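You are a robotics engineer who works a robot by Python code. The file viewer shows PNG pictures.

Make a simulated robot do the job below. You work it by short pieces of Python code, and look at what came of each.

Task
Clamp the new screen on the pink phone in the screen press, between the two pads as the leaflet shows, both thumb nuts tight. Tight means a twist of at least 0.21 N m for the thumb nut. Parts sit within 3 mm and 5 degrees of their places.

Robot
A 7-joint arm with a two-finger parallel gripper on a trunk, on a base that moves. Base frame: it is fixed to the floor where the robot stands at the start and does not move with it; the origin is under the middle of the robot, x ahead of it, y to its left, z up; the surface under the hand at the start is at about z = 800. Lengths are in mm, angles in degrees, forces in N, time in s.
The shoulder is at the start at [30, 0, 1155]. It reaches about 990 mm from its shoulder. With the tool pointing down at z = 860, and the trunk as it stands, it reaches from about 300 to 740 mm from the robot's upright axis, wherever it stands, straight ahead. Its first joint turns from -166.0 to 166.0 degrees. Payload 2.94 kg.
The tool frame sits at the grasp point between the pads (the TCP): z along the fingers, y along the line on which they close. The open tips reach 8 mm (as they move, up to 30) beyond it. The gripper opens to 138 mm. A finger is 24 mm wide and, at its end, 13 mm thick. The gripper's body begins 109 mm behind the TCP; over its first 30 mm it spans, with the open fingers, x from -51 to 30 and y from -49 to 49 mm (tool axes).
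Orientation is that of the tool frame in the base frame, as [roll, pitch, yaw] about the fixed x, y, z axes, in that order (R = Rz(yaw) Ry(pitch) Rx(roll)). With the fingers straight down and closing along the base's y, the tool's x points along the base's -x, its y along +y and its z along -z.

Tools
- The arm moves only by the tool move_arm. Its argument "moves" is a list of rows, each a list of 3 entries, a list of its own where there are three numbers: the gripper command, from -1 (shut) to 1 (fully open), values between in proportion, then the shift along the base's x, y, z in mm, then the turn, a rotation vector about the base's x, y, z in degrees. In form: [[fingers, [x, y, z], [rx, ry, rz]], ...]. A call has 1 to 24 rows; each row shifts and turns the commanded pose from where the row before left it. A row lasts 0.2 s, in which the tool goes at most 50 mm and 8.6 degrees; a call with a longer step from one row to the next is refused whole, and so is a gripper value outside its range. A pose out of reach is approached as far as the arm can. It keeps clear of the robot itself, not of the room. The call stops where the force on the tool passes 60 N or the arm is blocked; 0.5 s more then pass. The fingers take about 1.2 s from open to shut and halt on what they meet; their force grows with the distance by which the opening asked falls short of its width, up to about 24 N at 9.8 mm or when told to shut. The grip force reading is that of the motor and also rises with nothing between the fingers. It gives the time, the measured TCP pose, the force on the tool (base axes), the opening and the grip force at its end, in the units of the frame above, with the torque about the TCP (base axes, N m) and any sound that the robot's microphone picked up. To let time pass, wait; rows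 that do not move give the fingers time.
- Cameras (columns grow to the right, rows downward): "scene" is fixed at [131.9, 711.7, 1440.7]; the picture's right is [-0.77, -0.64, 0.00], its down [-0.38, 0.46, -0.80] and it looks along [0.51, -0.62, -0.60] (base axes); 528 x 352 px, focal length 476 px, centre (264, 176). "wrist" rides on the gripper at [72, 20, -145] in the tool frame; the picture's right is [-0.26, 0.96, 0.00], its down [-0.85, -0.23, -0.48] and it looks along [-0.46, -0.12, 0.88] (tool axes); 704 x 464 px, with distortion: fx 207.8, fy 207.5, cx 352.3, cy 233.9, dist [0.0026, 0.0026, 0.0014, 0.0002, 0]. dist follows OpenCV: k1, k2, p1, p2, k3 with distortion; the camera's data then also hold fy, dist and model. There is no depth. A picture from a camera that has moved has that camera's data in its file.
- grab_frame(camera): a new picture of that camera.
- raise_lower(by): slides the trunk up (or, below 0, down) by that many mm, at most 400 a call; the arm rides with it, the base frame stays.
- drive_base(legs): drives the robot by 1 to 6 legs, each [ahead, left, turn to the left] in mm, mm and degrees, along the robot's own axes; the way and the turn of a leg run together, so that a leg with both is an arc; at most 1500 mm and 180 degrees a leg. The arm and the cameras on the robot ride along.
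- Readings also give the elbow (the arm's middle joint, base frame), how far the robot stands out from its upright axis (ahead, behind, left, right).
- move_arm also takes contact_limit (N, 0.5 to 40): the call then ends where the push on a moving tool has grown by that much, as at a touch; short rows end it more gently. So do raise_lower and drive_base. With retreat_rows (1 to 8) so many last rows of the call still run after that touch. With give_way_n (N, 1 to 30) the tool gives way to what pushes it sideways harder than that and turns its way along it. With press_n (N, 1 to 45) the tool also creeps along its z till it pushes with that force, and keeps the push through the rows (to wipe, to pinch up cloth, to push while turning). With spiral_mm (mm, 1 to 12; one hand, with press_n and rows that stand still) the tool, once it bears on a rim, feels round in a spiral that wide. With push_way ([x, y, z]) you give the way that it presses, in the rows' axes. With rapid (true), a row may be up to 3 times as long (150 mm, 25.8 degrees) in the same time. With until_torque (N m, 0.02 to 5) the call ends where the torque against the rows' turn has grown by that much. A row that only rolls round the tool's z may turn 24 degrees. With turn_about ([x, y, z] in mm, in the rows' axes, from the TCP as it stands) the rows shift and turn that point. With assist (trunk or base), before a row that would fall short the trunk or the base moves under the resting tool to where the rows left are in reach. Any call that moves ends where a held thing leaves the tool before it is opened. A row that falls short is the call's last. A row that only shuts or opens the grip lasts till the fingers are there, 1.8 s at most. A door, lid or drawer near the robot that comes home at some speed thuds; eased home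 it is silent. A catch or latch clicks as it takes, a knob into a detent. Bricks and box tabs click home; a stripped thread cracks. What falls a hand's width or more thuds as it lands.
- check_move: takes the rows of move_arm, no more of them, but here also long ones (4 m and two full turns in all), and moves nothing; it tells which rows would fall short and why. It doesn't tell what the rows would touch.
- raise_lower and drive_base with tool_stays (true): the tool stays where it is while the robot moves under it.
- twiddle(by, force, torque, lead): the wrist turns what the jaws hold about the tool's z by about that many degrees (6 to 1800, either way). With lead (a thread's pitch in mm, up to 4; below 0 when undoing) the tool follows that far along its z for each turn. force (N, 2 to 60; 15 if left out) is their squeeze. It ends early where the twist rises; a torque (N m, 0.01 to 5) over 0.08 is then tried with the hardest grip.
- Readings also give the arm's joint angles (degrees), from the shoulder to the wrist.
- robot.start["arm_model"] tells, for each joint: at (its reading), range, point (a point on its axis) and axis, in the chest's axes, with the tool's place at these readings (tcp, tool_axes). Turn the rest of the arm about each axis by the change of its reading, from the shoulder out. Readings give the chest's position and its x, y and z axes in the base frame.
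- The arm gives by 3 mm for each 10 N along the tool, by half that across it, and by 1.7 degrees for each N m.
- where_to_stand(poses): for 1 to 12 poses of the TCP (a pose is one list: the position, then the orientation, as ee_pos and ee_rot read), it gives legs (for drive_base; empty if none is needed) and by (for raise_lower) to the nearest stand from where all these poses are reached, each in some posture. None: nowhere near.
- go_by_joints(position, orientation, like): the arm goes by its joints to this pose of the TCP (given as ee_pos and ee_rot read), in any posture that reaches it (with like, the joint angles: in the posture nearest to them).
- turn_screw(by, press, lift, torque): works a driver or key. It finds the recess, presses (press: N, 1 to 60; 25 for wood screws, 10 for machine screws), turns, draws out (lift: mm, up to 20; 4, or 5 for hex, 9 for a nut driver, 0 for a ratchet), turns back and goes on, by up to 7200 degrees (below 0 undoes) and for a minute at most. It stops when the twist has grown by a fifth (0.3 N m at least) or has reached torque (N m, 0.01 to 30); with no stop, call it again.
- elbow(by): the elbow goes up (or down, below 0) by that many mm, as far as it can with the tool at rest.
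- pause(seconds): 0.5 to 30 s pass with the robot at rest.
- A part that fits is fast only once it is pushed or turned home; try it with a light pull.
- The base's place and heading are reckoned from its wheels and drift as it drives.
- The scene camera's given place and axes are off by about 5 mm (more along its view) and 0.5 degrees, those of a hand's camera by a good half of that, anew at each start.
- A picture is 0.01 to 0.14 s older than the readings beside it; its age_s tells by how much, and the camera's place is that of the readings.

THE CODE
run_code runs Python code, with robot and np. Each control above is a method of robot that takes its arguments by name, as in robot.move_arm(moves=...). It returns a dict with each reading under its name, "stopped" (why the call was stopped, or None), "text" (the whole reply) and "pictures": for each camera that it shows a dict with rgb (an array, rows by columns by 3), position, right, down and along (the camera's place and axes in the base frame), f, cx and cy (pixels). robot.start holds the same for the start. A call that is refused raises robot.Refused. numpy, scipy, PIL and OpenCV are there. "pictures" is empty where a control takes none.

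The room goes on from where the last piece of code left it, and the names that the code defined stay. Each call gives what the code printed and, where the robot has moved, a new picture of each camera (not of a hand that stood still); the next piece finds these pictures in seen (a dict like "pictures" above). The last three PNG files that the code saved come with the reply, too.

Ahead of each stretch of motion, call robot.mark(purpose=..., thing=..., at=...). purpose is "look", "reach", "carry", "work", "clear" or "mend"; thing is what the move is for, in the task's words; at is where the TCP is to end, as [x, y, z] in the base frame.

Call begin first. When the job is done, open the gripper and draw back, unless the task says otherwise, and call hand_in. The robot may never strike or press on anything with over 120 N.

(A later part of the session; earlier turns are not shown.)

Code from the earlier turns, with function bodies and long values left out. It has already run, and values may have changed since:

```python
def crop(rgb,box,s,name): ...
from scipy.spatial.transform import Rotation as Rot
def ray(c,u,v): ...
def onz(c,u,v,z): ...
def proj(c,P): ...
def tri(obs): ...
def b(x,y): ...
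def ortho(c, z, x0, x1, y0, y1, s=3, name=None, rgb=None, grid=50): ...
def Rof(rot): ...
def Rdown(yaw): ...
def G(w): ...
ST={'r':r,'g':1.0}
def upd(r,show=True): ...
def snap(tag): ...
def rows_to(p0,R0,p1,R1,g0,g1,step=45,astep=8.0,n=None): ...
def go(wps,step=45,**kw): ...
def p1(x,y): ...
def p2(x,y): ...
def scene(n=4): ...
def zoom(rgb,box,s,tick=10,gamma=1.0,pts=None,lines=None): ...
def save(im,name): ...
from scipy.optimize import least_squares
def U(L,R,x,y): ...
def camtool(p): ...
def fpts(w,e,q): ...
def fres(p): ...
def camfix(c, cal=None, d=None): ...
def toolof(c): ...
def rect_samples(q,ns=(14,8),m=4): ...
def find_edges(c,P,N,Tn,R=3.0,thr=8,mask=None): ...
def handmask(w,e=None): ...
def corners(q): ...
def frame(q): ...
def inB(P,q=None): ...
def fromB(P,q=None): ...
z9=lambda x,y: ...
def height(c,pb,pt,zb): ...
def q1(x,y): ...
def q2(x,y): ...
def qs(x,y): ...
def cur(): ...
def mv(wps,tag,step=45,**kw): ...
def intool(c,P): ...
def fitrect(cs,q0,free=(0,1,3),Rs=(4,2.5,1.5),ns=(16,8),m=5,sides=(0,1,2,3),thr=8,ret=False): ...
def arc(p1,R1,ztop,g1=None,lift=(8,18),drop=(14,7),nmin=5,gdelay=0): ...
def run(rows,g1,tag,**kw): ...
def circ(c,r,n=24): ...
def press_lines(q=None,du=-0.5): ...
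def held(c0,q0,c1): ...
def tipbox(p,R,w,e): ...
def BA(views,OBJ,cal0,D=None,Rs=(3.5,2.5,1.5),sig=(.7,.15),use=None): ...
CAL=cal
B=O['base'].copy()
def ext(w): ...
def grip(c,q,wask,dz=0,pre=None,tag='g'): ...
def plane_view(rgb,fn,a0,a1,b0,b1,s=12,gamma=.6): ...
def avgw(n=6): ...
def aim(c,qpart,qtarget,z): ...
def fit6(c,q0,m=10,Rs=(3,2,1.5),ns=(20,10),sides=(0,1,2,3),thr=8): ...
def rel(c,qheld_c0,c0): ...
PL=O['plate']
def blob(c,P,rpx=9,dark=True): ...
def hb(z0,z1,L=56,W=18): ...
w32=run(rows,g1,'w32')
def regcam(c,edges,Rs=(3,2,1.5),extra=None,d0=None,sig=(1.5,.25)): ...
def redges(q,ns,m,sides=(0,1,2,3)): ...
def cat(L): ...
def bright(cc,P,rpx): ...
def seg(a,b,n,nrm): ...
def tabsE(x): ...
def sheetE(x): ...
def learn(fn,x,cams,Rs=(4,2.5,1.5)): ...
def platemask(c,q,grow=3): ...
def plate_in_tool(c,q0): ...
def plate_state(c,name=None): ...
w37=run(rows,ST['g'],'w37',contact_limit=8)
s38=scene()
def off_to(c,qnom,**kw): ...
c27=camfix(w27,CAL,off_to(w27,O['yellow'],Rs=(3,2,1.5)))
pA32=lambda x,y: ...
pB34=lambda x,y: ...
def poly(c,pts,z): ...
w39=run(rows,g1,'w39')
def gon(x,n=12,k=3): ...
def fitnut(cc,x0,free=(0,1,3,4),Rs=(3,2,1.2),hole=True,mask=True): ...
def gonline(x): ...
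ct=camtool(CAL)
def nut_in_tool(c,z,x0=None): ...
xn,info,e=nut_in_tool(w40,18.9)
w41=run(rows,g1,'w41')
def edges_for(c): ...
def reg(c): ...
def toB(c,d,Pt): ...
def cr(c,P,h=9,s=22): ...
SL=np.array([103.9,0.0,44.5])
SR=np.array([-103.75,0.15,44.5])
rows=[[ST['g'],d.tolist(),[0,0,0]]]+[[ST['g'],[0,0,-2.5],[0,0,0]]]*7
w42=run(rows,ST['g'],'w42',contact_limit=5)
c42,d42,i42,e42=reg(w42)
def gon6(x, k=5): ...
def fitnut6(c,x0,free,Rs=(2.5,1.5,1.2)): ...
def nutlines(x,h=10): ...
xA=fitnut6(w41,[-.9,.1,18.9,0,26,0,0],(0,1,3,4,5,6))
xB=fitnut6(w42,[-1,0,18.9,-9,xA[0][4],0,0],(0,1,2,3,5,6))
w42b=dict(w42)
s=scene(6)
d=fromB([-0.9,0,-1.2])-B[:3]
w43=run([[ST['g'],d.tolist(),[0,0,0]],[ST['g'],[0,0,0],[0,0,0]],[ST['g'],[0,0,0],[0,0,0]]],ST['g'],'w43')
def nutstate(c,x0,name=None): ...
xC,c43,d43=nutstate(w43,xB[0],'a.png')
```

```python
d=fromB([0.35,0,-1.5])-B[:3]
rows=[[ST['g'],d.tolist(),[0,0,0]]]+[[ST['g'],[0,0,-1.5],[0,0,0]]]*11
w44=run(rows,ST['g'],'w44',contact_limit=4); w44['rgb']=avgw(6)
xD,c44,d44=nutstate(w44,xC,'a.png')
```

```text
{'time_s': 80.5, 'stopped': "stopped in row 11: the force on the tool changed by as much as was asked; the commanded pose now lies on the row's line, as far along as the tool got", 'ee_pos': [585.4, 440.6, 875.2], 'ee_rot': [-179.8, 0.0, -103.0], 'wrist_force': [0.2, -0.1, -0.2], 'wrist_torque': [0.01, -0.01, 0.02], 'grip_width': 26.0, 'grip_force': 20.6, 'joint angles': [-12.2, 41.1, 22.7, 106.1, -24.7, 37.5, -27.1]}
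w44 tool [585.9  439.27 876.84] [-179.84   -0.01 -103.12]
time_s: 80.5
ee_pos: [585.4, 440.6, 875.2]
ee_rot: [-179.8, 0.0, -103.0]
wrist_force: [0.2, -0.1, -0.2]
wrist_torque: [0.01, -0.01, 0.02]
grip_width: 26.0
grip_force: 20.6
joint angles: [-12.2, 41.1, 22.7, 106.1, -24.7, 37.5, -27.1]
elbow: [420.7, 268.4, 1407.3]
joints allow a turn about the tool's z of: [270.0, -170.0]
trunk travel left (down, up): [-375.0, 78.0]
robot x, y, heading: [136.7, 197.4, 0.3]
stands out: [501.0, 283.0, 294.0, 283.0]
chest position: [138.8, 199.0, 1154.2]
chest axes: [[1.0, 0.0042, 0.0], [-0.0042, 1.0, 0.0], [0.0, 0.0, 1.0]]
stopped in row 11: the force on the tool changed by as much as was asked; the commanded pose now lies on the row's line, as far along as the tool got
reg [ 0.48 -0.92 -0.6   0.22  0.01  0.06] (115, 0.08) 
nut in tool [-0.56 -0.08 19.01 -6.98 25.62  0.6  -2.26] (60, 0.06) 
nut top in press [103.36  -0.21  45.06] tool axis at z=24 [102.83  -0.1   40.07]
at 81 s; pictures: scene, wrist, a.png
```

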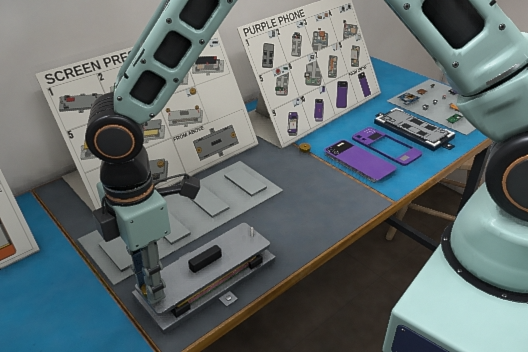

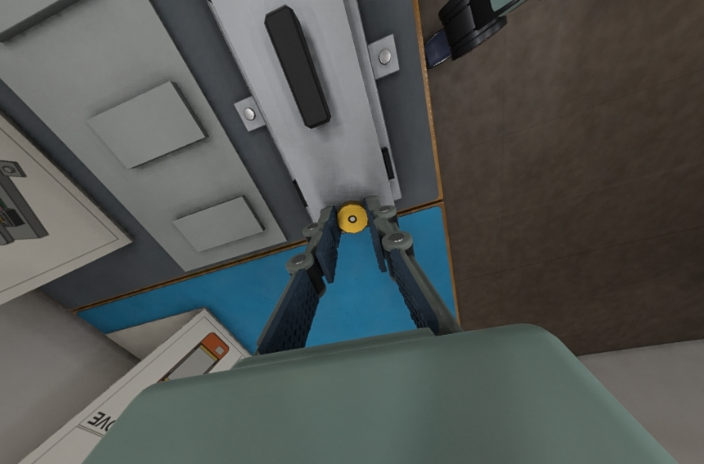

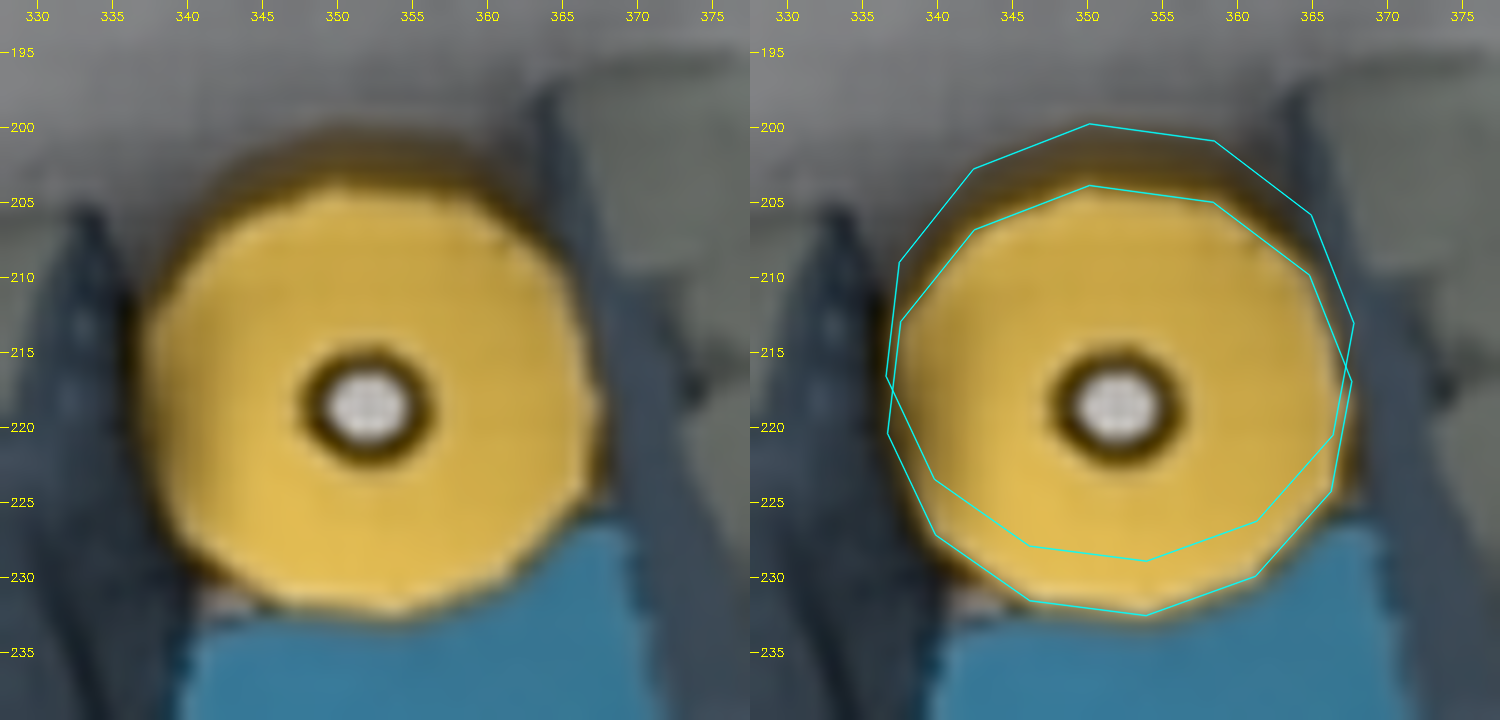

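```python
r=robot.twiddle(by=720,force=15,torque=0.06,lead=1.0); upd(r); print(r['text'])
w45=snap('w45'); w45['rgb']=avgw(6); print(toolof(w45)[0],toolof(w45)[1].as_euler('xyz',degrees=True))
save(zoom(w45['rgb'],(300,170,400,260),10,10,gamma=.8),'b.png')
s=scene(6); save(zoom(s['rgb'],(115,245,195,325),14,10,gamma=.7),'c.png')
```

```text
{'time_s': 116.8, 'stopped': None, 'ee_pos': [584.9, 441.5, 873.8], 'ee_rot': [-179.7, 0.5, 76.5], 'wrist_force': [-0.1, -0.4, 0.5], 'wrist_torque': [-0.02, -0.02, -0.04], 'grip_width': 40.7, 'grip_force': 0.0, 'joint angles': [-48.5, 42.1, -24.1, 105.2, 25.7, 38.7, 113.2]}
time_s: 116.8
ee_pos: [584.9, 441.5, 873.8]
ee_rot: [-179.7, 0.5, 76.5]
wrist_force: [-0.1, -0.4, 0.5]
mean force: [0.05, -0.13, -0.2]
wrist_torque: [-0.02, -0.02, -0.04]
grip_width: 40.7
grip_force: 0.0
joint angles: [-48.5, 42.1, -24.1, 105.2, 25.7, 38.7, 113.2]
elbow: [350.4, 389.9, 1402.3]
trunk travel left (down, up): [-375.0, 78.0]
robot x, y, heading: [136.7, 197.4, 0.3]
stands out: [508.0, 283.0, 331.0, 283.0]
chest position: [138.8, 199.0, 1154.2]
chest axes: [[1.0, 0.0042, 0.0], [-0.0042, 1.0, 0.0], [0.0, 0.0, 1.0]]
fingers rolled: 720.0
strokes: 5
[585.82 440.63 873.88] [-179.74    0.39   76.54]
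at 117 s; pictures: scene, wrist, b.png, c.png
```

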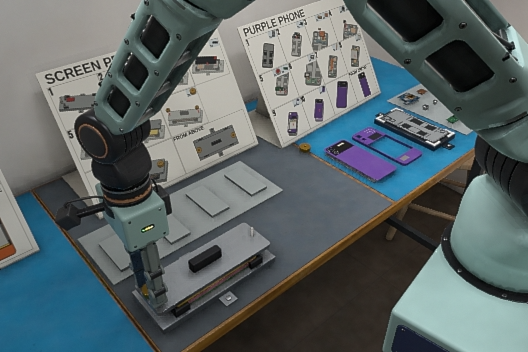

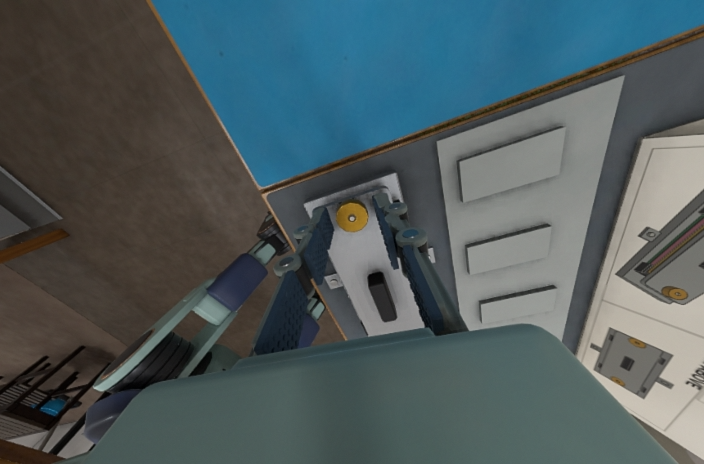

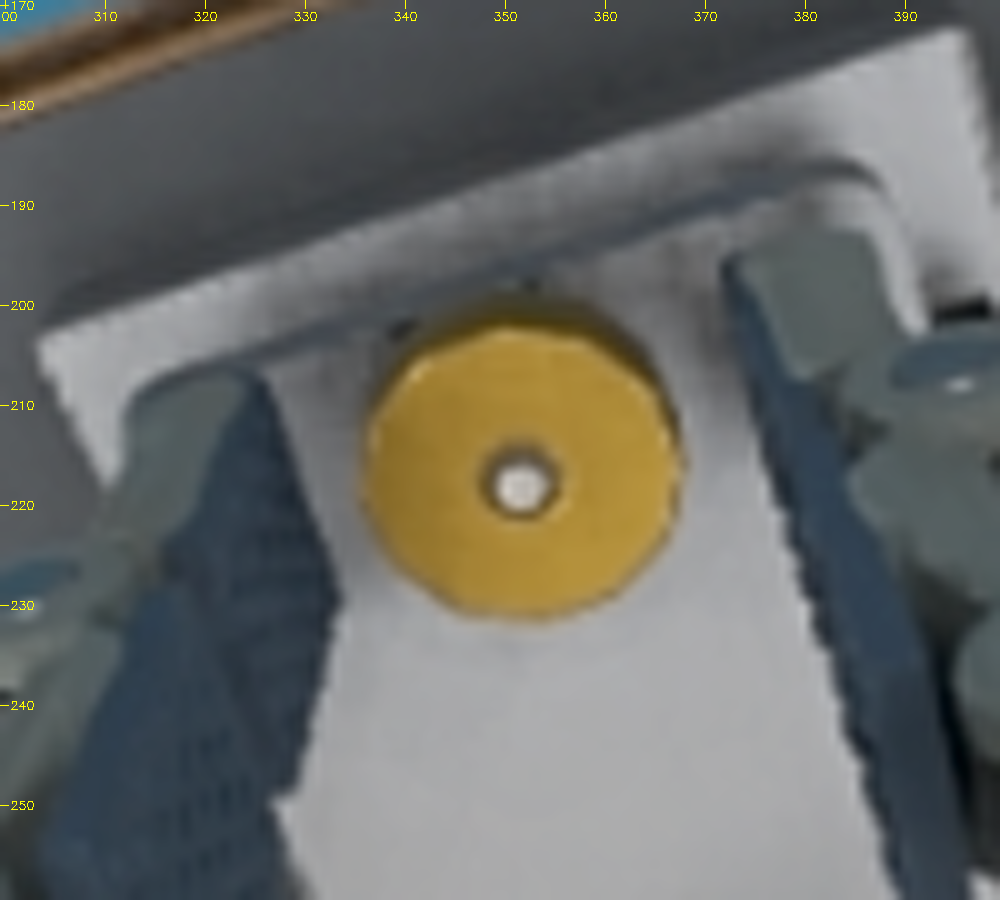

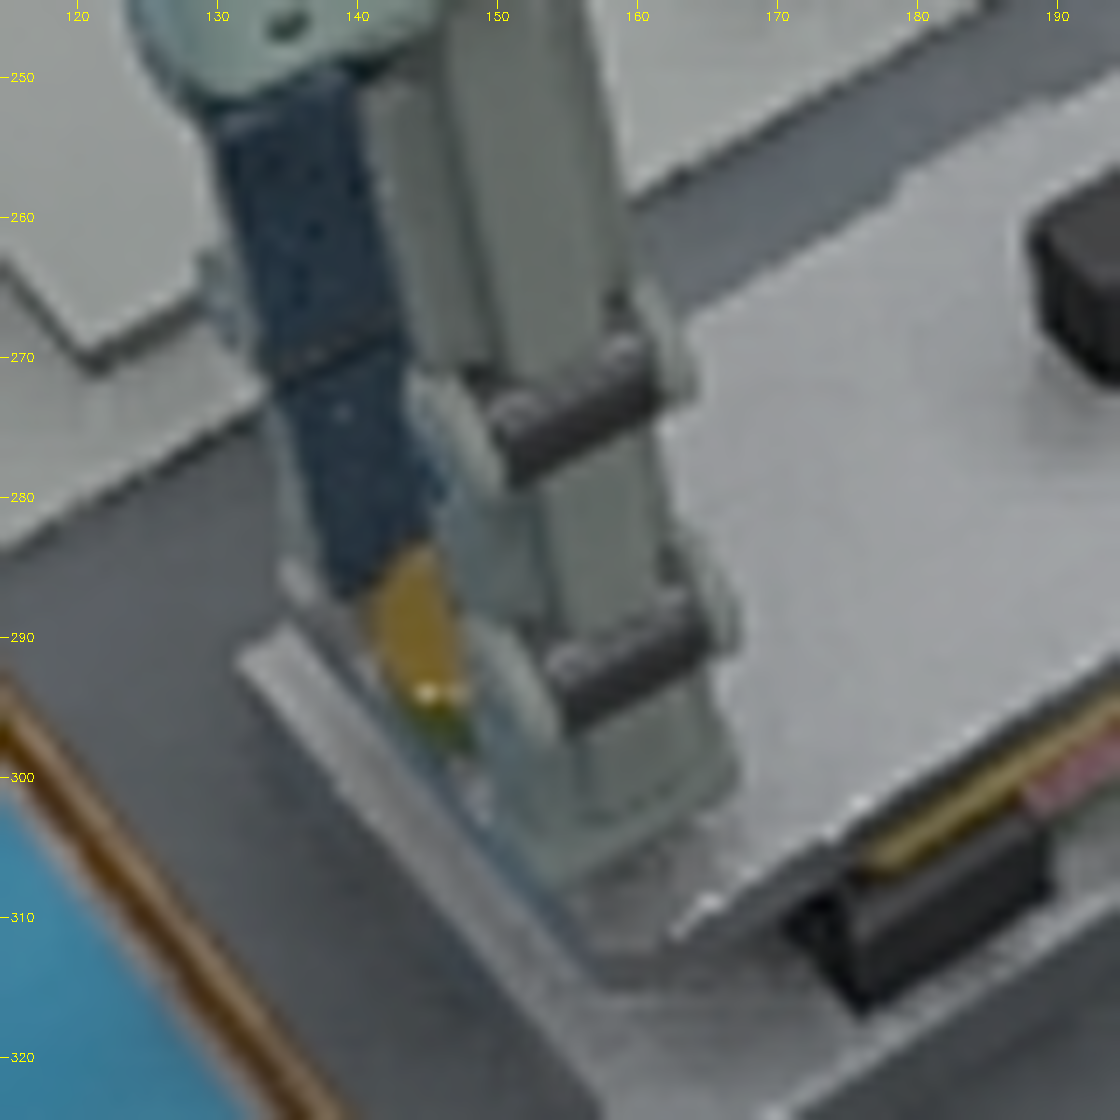

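```python
ST['g']=G(ST['r']['grip_width'])
def nut_on_stud(c,S,name=None,z0=43):
    cc,d,i,e=reg(c); P=fromB([S[0],S[1],z0]); best=None
    for a0 in (0,10,20):
        x,info,ee=fitnut(cc,[P[0],P[1],P[2],a0,25.9],free=(0,1,3,4),Rs=(3,2,1.2),mask=False)
        if best is None or info[1]<best[1][1]: best=(x,info,ee)
    x,info,ee=best
    u,v=proj(cc,x[:3])[0]
    # stud tip: grey disc in the brass
    us,vs=proj(cc,fromB(S))[0]; im=c['rgb'].astype(float); Y,X=np.mgrid[0:464,0:704]
    for it in range(3):
        m=(X-us)**2+(Y-vs)**2<5.5**2; b=im[...,2]; hi=np.percentile(b[m],92); wgt=np.clip((b/hi-.6)/.25,0,1)*m; us,vs=(wgt*X).sum()/wgt.sum(),(wgt*Y).sum()/wgt.sum()
    St=onz(cc,us,vs,B[2]+S[2]); o,dr=ray(cc,u,v); t=((St-o)[:2]@dr[:2])/(dr[:2]@dr[:2]); N=o+dr*t
    print('reg',d,i,'| stud',inB(St),'| nut top',inB(N),'spin',round(x[3]%30,1),'size',round(x[4],2),info,'| stud in tool',toolB(c,d,St))
    if name: save(zoom(c['rgb'],(int(u)-35,int(v)-35,int(u)+35,int(v)+35),12,10,gamma=.8,pts=np.vstack([ee,[[u,v],[us,vs]]])),name)
    return inB(N),x,d
def toolB(c,d,P):
    p,R=toolof(c); cp=camfix(c)['position']; Q=Rot.from_rotvec(d[3:],degrees=True).inv().apply(P-d[:3]-cp)+cp; return R.inv().apply(Q-p)
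_=nut_on_stud(w44,SL,z0=45); _=nut_on_stud(w45,SL,'a.png')
save(zoom(w45['rgb'],(640,265,704,320),14,10,gamma=.8),'b.png')
save(zoom(w37['rgb'],(0,175,125,335),8,10,gamma=.8),'c.png')
```

```text
reg [ 0.48 -0.92 -0.6   0.22  0.01  0.06] (115, 0.08) | stud [103.46  -0.28  44.5 ] | nut top [103.47  -0.26  44.91] spin 24.3 size 25.89 (36, 0.1) | stud in tool [-0.66 -0.15 19.58]
reg [ 1.46  0.54 -0.5  -0.49  0.12 -0.2 ] (112, 0.11) | stud [104.44  -0.1   44.5 ] | nut top [104.41  -0.19  43.57] spin 25.0 size 27.16 (36, 0.07) | stud in tool [ 0.74 -0.19 17.1 ]
at 117 s; pictures: a.png, b.png, c.png
```

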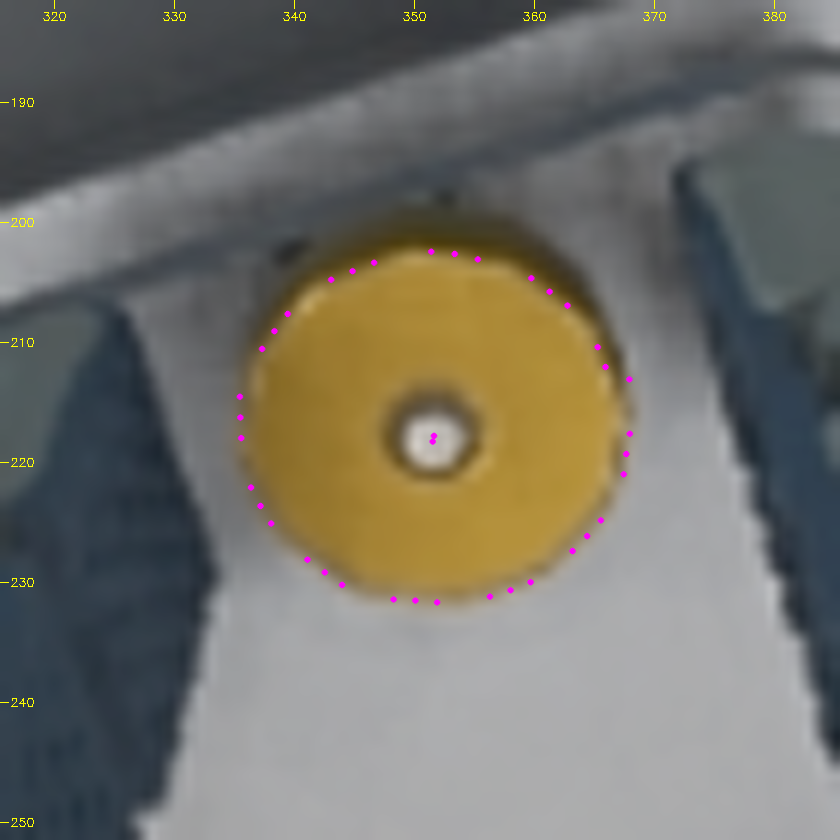

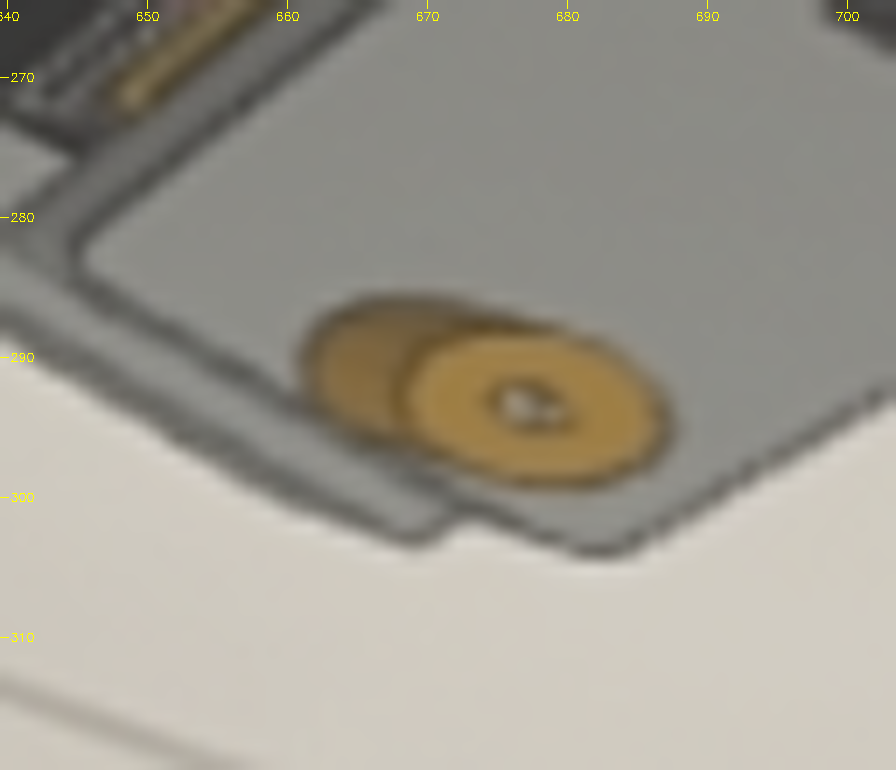

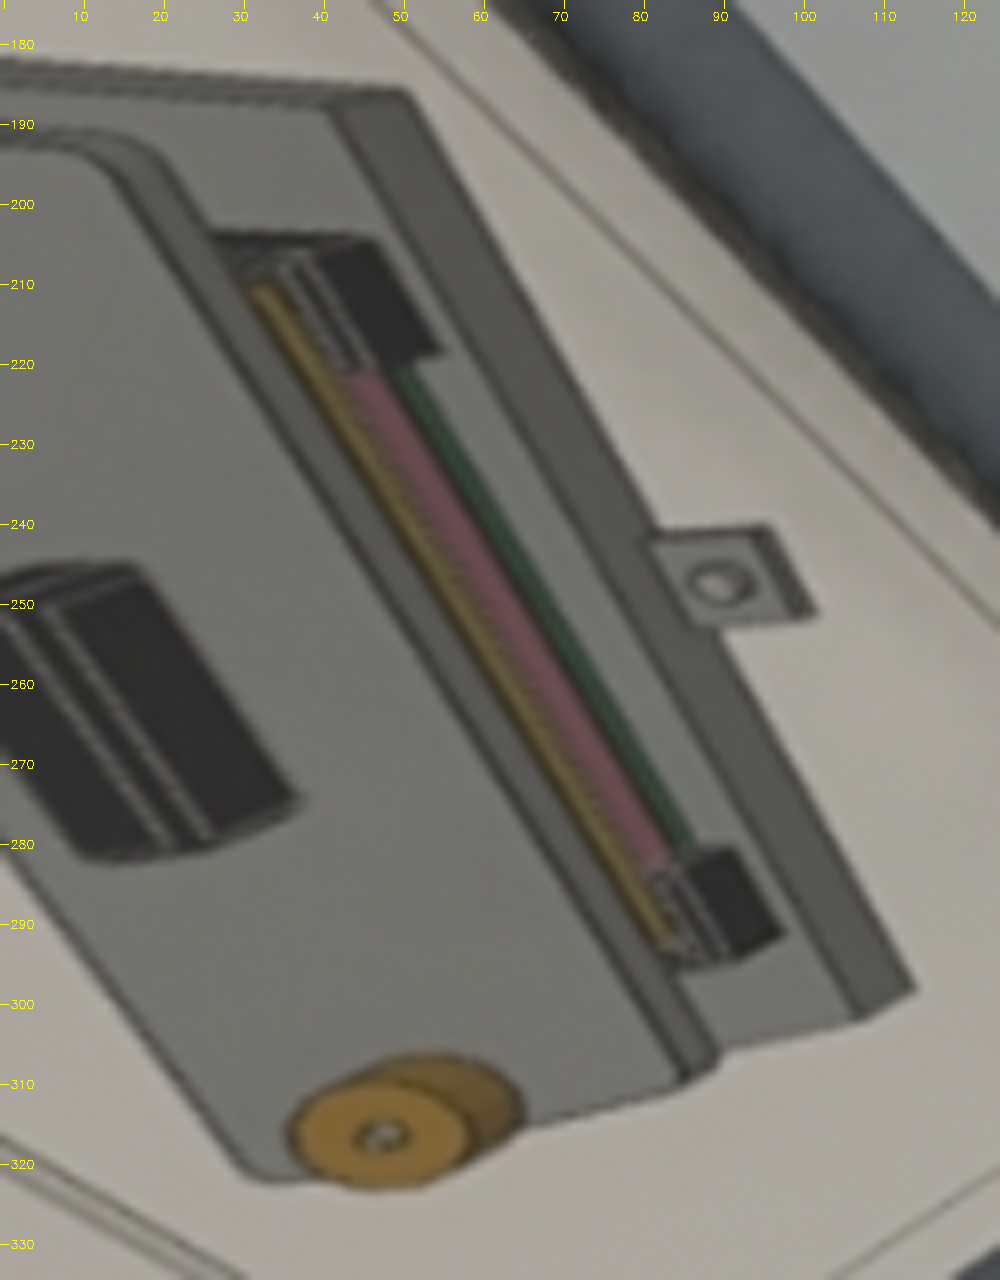

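```python
r=robot.twiddle(by=420,force=15,torque=0.05,lead=1.0); upd(r); print(r['text']); ST['g']=G(r['grip_width'])
w46=snap('w46'); w46['rgb']=avgw(6); print(toolof(w46)[0],toolof(w46)[1].as_euler('xyz',degrees=True))
_=nut_on_stud(w46,SL,'a.png',z0=42)
s46=scene(6); save(np.hstack([zoom(s['rgb'],(215,210,285,280),11,10,gamma=.7) for s in (s38,s46)]),'c.png')
```

```text
{'time_s': 143.4, 'stopped': None, 'ee_pos': [587.8, 440.9, 871.6], 'ee_rot': [-179.4, 0.1, 16.1], 'wrist_force': [-0.3, 0.7, 0.2], 'wrist_torque': [0.02, -0.03, -0.02], 'grip_width': 39.1, 'grip_force': 0.1, 'joint angles': [-58.1, 46.2, -37.5, 105.6, 41.4, 42.8, 161.3]}
time_s: 143.4
ee_pos: [587.8, 440.9, 871.6]
ee_rot: [-179.4, 0.1, 16.1]
wrist_force: [-0.3, 0.7, 0.2]
mean force: [0.06, 0.19, -0.13]
wrist_torque: [0.02, -0.03, -0.02]
grip_width: 39.1
grip_force: 0.1
joint angles: [-58.1, 46.2, -37.5, 105.6, 41.4, 42.8, 161.3]
elbow: [334.6, 424.6, 1383.9]
trunk travel left (down, up): [-375.0, 78.0]
robot x, y, heading: [136.7, 197.4, 0.3]
stands out: [549.0, 283.0, 303.0, 283.0]
chest position: [138.8, 199.0, 1154.2]
chest axes: [[1.0, 0.0042, 0.0], [-0.0042, 1.0, 0.0], [0.0, 0.0, 1.0]]
fingers rolled: 420.0
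strokes: 3
[587.83 441.12 870.79] [-179.42    0.14   16.14]
reg [ 3.42 -2.92  1.7   0.41  1.08 -0.13] (131, 0.15) | stud [103.57  -0.73  44.5 ] | nut top [103.73  -0.71  41.72] spin 23.2 size 25.88 (36, 0.08) | stud in tool [-1.07 -0.3  17.03]
at 143 s; pictures: scene, wrist, a.png, c.png
```

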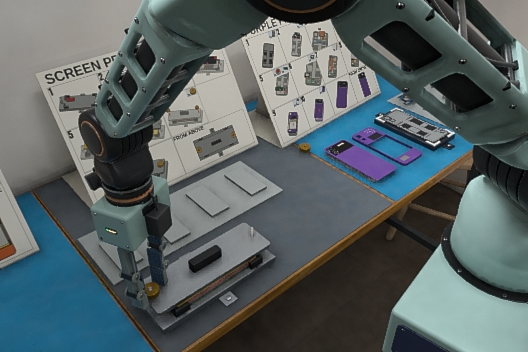

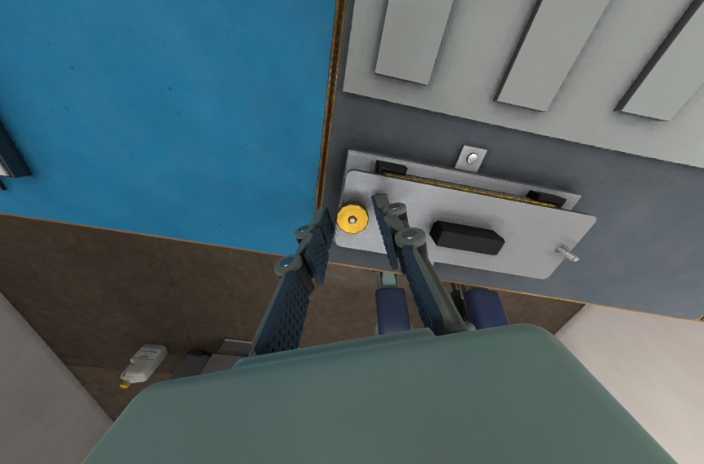

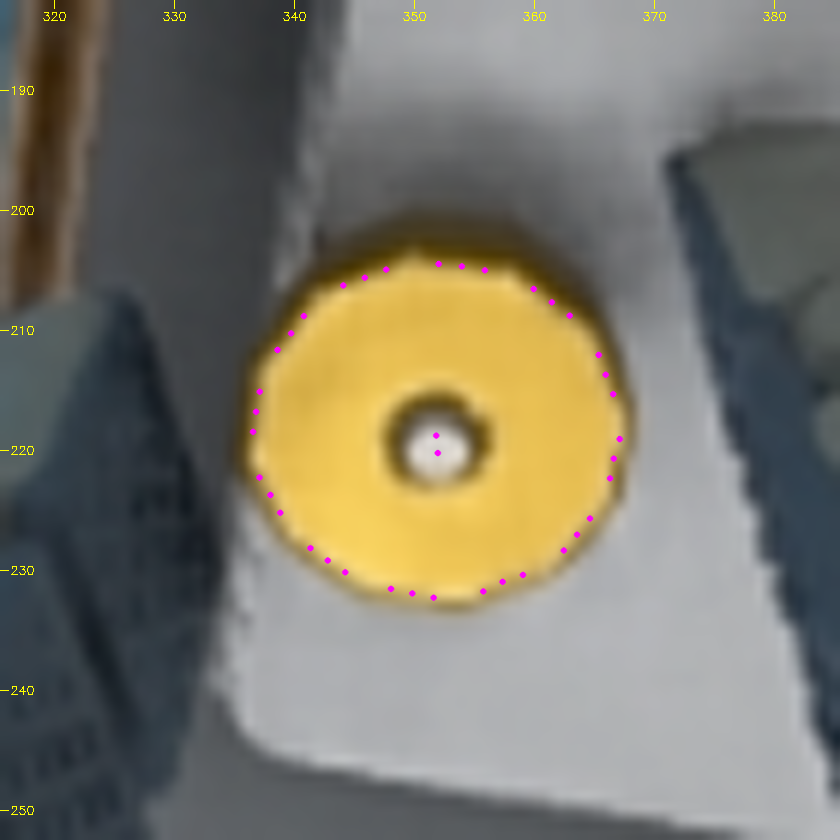

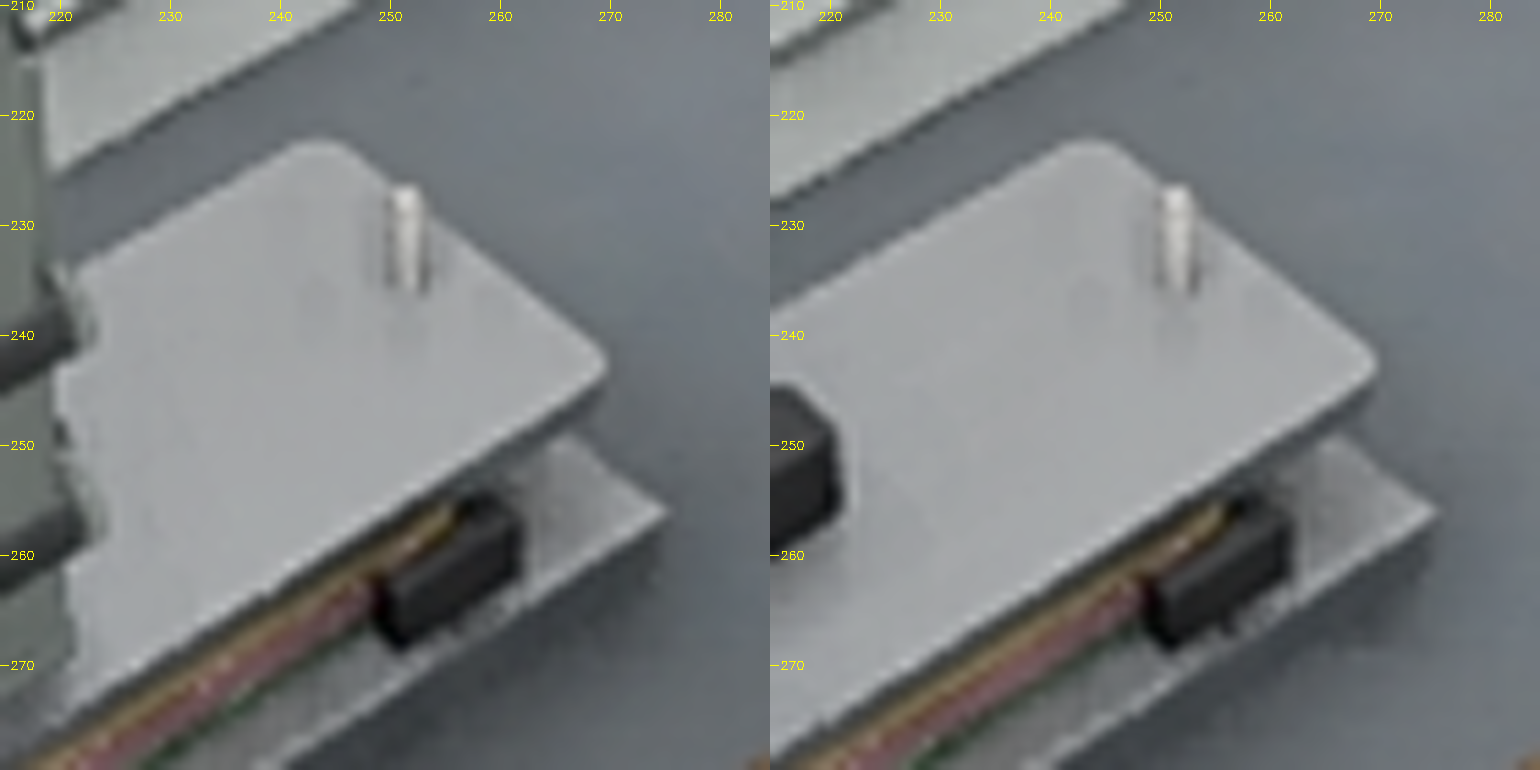

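```python
for c_ in (c27,camfix(w32,CAL,off_to(w32,PL,m=8,ns=(30,12),Rs=(4,2,1.5))),camfix(w39,CAL,np.r_[606.1-606.51,-63.5+62.37,0,0,0,0])):
    print(fitnut(c_,[672.5,-99.3,814.4,20,27],Rs=(4,3,2,1.2),mask=False)[:2])
robot.mark(purpose="reach",thing="thumb nut",at=[673,-99,834])
rows,g1=arc([673,-99.3,834.3],170,902,g1=G(40),lift=(10,18),drop=(26,15,6))
print(len(rows),np.sum([r_[2] for r_ in rows],0)); print(robot.check_move(moves=rows)['text'])
```

```text
(array([671.97, -99.82, 814.4 ,  17.58,  27.08]), (36, 0.06))
(array([ 671.82, -100.53,  814.4 ,   20.43,   27.27]), (21, 0.12))
(array([ 671.76, -100.3 ,  814.4 ,   20.23,   26.8 ]), (36, 0.09))
24 [  0.23  -0.79 153.86]
every row is in reach
at 143 s; pictures: scene, wrist
```

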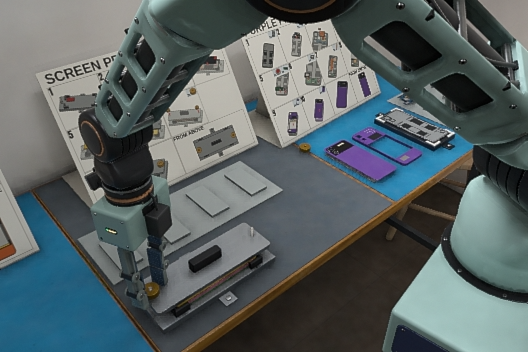

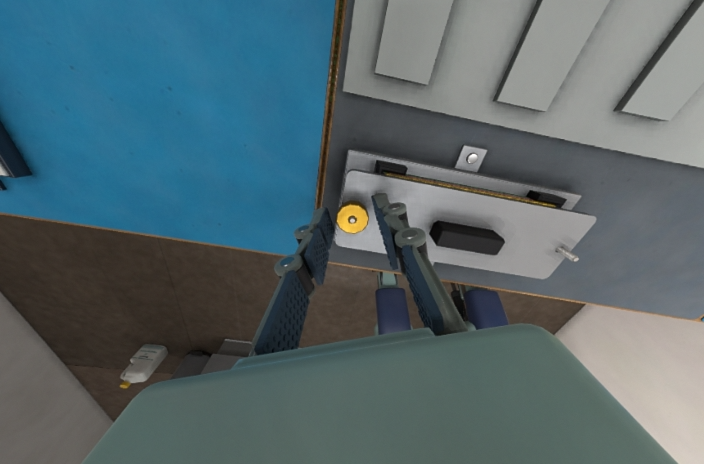

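```python
_cur=cur
cur=lambda:(np.array([586.5,440.4,872.8]),Rdown(16.1))
rows,g1=arc([671.9,-100.1,848],170,903,g1=G(40),lift=(10,18),drop=(22,10))
cur=_cur
w47=run(rows,g1,'w47'); w47['rgb']=avgw(4)
cc=camfix(w47); xb,info,e=fitnut(cc,[672,-100,814.4,20,26.3],Rs=(5,3,2,1.2),mask=False); print(xb,info,intool(w47,xb[:3]))
save(zoom(w47['rgb'],(300,160,400,250),10,10,gamma=.7,pts=e,lines=[proj(cc,gonline(xb))]),'a.png')
```

```text
{'time_s': 148.5, 'stopped': None, 'ee_pos': [672.1, -100.5, 846.8], 'ee_rot': [-179.8, 0.0, 170.2], 'wrist_force': [0.1, -0.1, -0.4], 'wrist_torque': [-0.04, -0.02, -0.01], 'grip_width': 39.1, 'grip_force': 0.0, 'joint angles': [28.5, 53.9, -3.6, 80.5, 3.8, 45.4, -23.2]}
w47 tool [ 671.79 -101.12  847.6 ] [-179.73    0.17  170.1 ]
[ 671.93 -101.03  814.4    20.06   27.15] (36, 0.04) [-0.03  0.27 33.2 ]
at 148 s; pictures: scene, wrist, a.png
```

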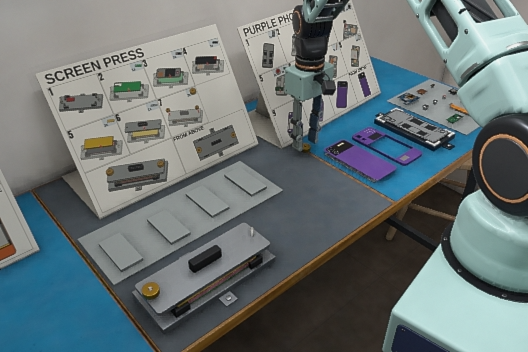

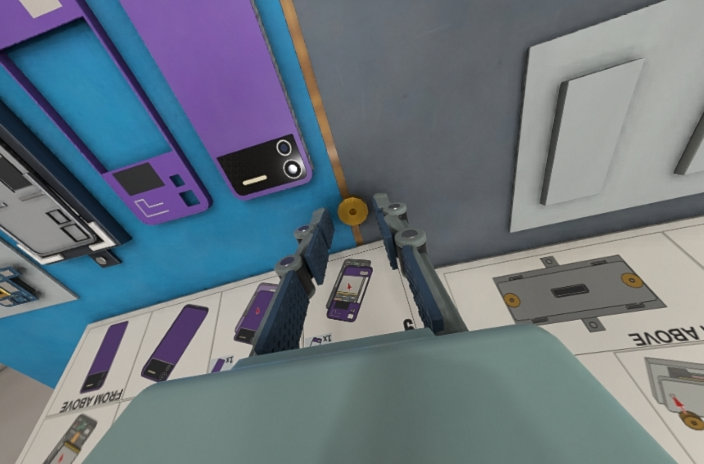

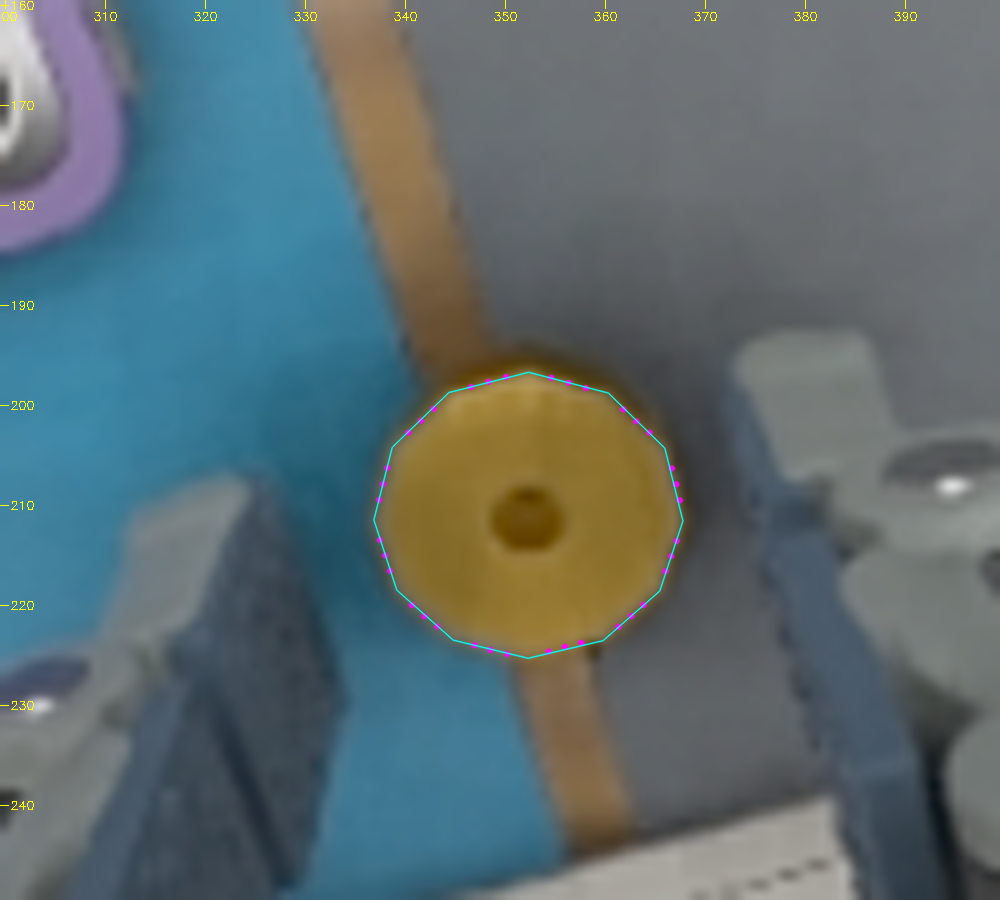

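```python
rows=[[ST['g'],[0,0.1,-9],[0,0,0]],[G(35),[0,0.1,-4.8],[0,0,0]],[G(17),[0,0,0],[0,0,0]],[G(17),[0,0,0],[0,0,0]]]
w48=run(rows,G(17),'w48'); w48['rgb']=avgw(4)
zt=(toolof(w48)[0][2]+w48['ee_pos'][2]+toolof(w47)[0][2]+w47['ee_pos'][2]-2*13.8)/4-814.4; print('nut top in tool',zt)
xn2,info,e=nut_in_tool(w48,zt); print(xn2,info)
assert 25<ST['r']['grip_width']<28 and abs(xn2[0])<2.5
R1=Rdown(-100); p1_=fromB(SR)+[0,0,4]-R1.apply([xn2[0],xn2[1],zt+15.5]); print(p1_)
robot.mark(purpose="carry",thing="thumb nut",at=[552,235,876])
rows,g1=arc(p1_,R1,912,lift=(10,22),drop=(8,4))
w49=run(rows,g1,'w49'); w49['rgb']=avgw(6)
xE,info=fitnut6(w49,[xn2[0],xn2[1],zt,xn2[3],25.7,0,0],(0,1,3,4,5,6)); print(xE,info)
c49,d49,i49,e49=reg(w49); print(d49,i49)
print('nut top',toB(w49,d49,xE[:3]),'bottom',toB(w49,d49,xE[:3]+[0,0,15.5]))
save(zoom(w49['rgb'],(230,140,470,330),5,10,gamma=.7,pts=e49),'a.png')
save(zoom(w49['rgb'],(330,185,375,240),18,5,gamma=.8,lines=[proj(c49,circ(fromB([SR[0],SR[1],25.5]),3)),proj(c49,circ(fromB([-104.5,0.24,25.5]),3.55))]),'b.png')
```

```text
{'time_s': 149.9, 'stopped': None, 'ee_pos': [672.7, -101.6, 832.8], 'ee_rot': [-179.8, 0.0, 170.1], 'wrist_force': [-0.6, 0.0, -0.3], 'wrist_torque': [-0.01, -0.01, 0.02], 'grip_width': 27.9, 'grip_force': 23.6, 'joint angles': [28.5, 55.4, -3.5, 80.2, 3.9, 44.3, -23.2]}
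w48 tool [ 672.66 -101.04  833.23] [-179.82    0.13  170.14]
nut top in tool 18.8079263025179
[ 0.99 -0.19 18.81  0.32 26.94] (27, 0.06)
[552.51 236.23 895.23]
{'time_s': 153.7, 'stopped': None, 'ee_pos': [552.7, 238.4, 894.9], 'ee_rot': [179.9, 0.3, -99.9], 'wrist_force': [-0.2, 0.0, -0.6], 'wrist_torque': [-0.03, -0.01, 0.01], 'grip_width': 27.9, 'grip_force': 23.6, 'joint angles': [10.8, 28.0, 18.6, 125.4, -17.4, 28.9, -58.9]}
w49 tool [552.54 238.5  895.77] [179.95   0.31 -99.69]
[ 1.27 -0.16 18.81  0.69 25.5   1.79  0.42] (60, 0.1)
[ 1.04 -1.66 -0.21  0.13  0.14 -0.14] (103, 0.05)
nut top [-102.9   -0.5   64.4] bottom [-102.79   -0.44   48.9 ]
at 154 s; pictures: scene, wrist, a.png, b.png
```

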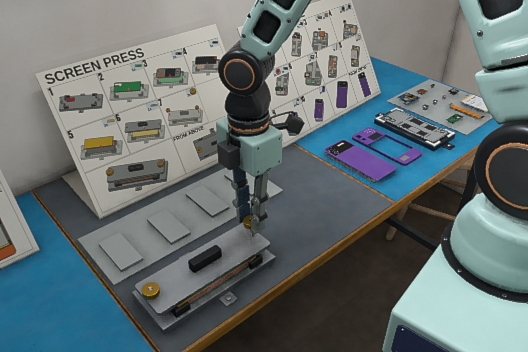

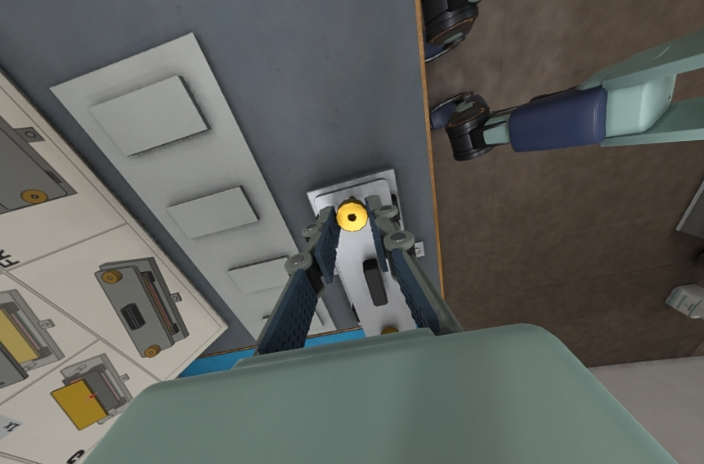

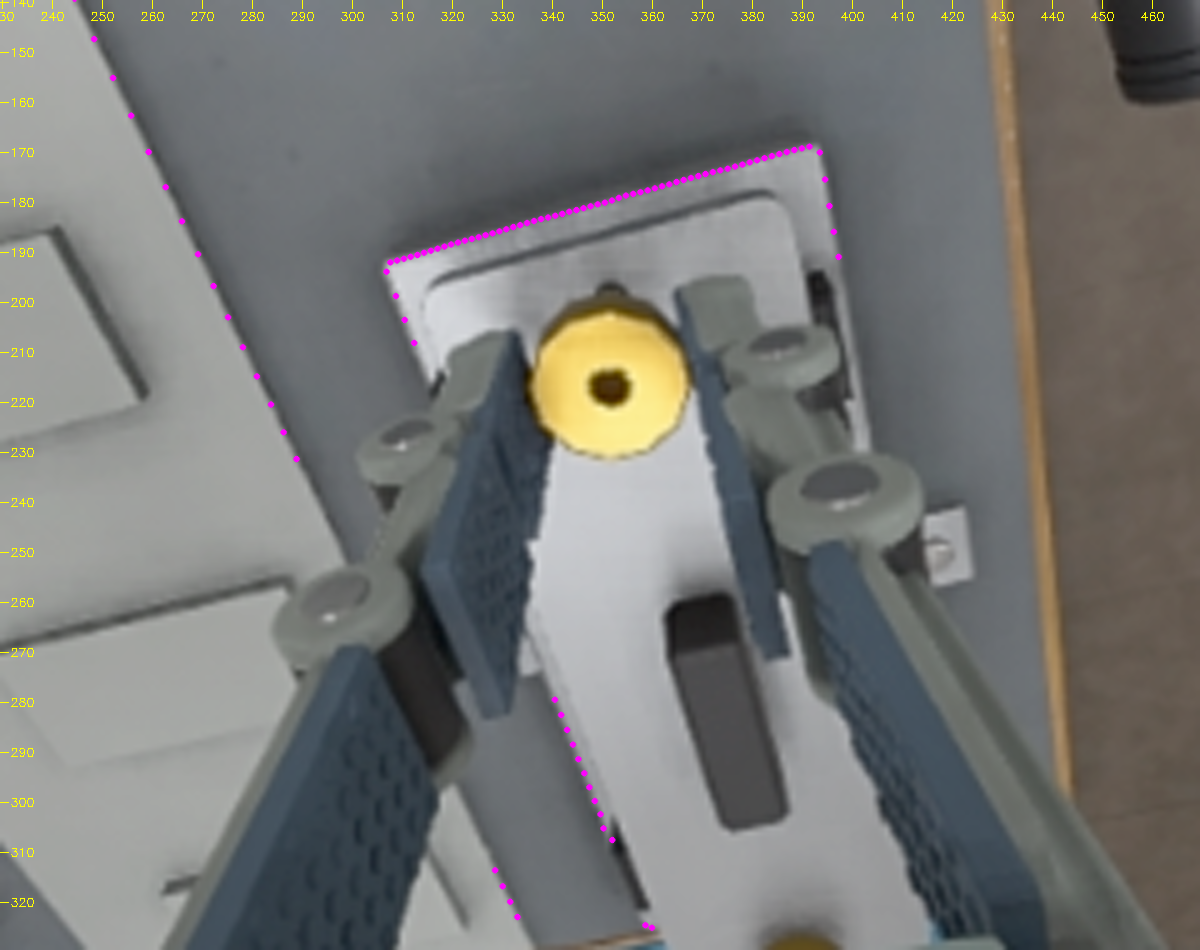

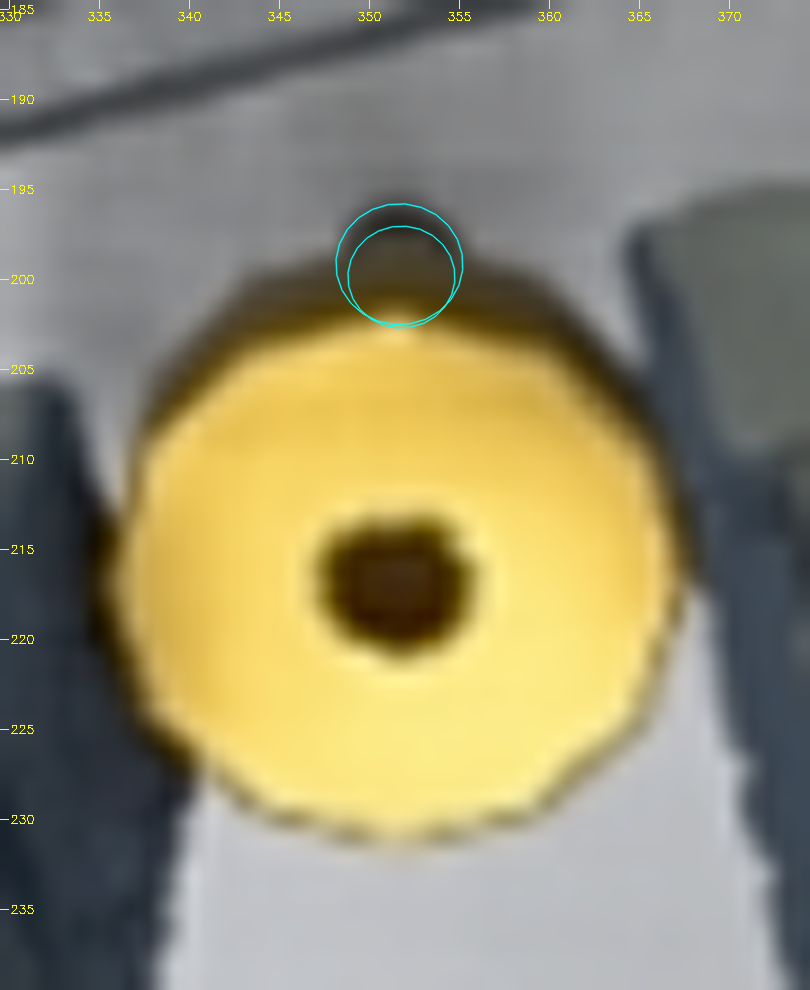

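```python
d=fromB([-0.7,0.3,-3.2])-B[:3]
w50=run([[ST['g'],d.tolist(),[0,0,0]]],ST['g'],'w50'); w50['rgb']=avgw(4)
c50,d50,i50,e50=reg(w50); print(d50,i50)
print('nut top',toB(w50,d50,xE[:3]),'bottom',toB(w50,d50,xE[:3]+[0,0,15.5]))
```

```text
{'time_s': 154.1, 'stopped': None, 'ee_pos': [552.2, 237.5, 892.0], 'ee_rot': [179.9, 0.3, -99.8], 'wrist_force': [0.2, -0.1, -0.3], 'wrist_torque': [0.01, -0.02, -0.01], 'grip_width': 27.9, 'grip_force': 23.5, 'joint angles': [10.8, 28.4, 18.3, 125.6, -17.7, 28.3, -58.8]}
w50 tool [551.04 236.54 892.21] [179.84   0.21 -99.79]
[ 1.41 -0.53 -0.12  0.16 -0.02 -0.02] (101, 0.06)
nut top [-103.75    0.25   61.05] bottom [-103.65    0.29   45.55]
at 154 s; pictures: scene, wrist
```

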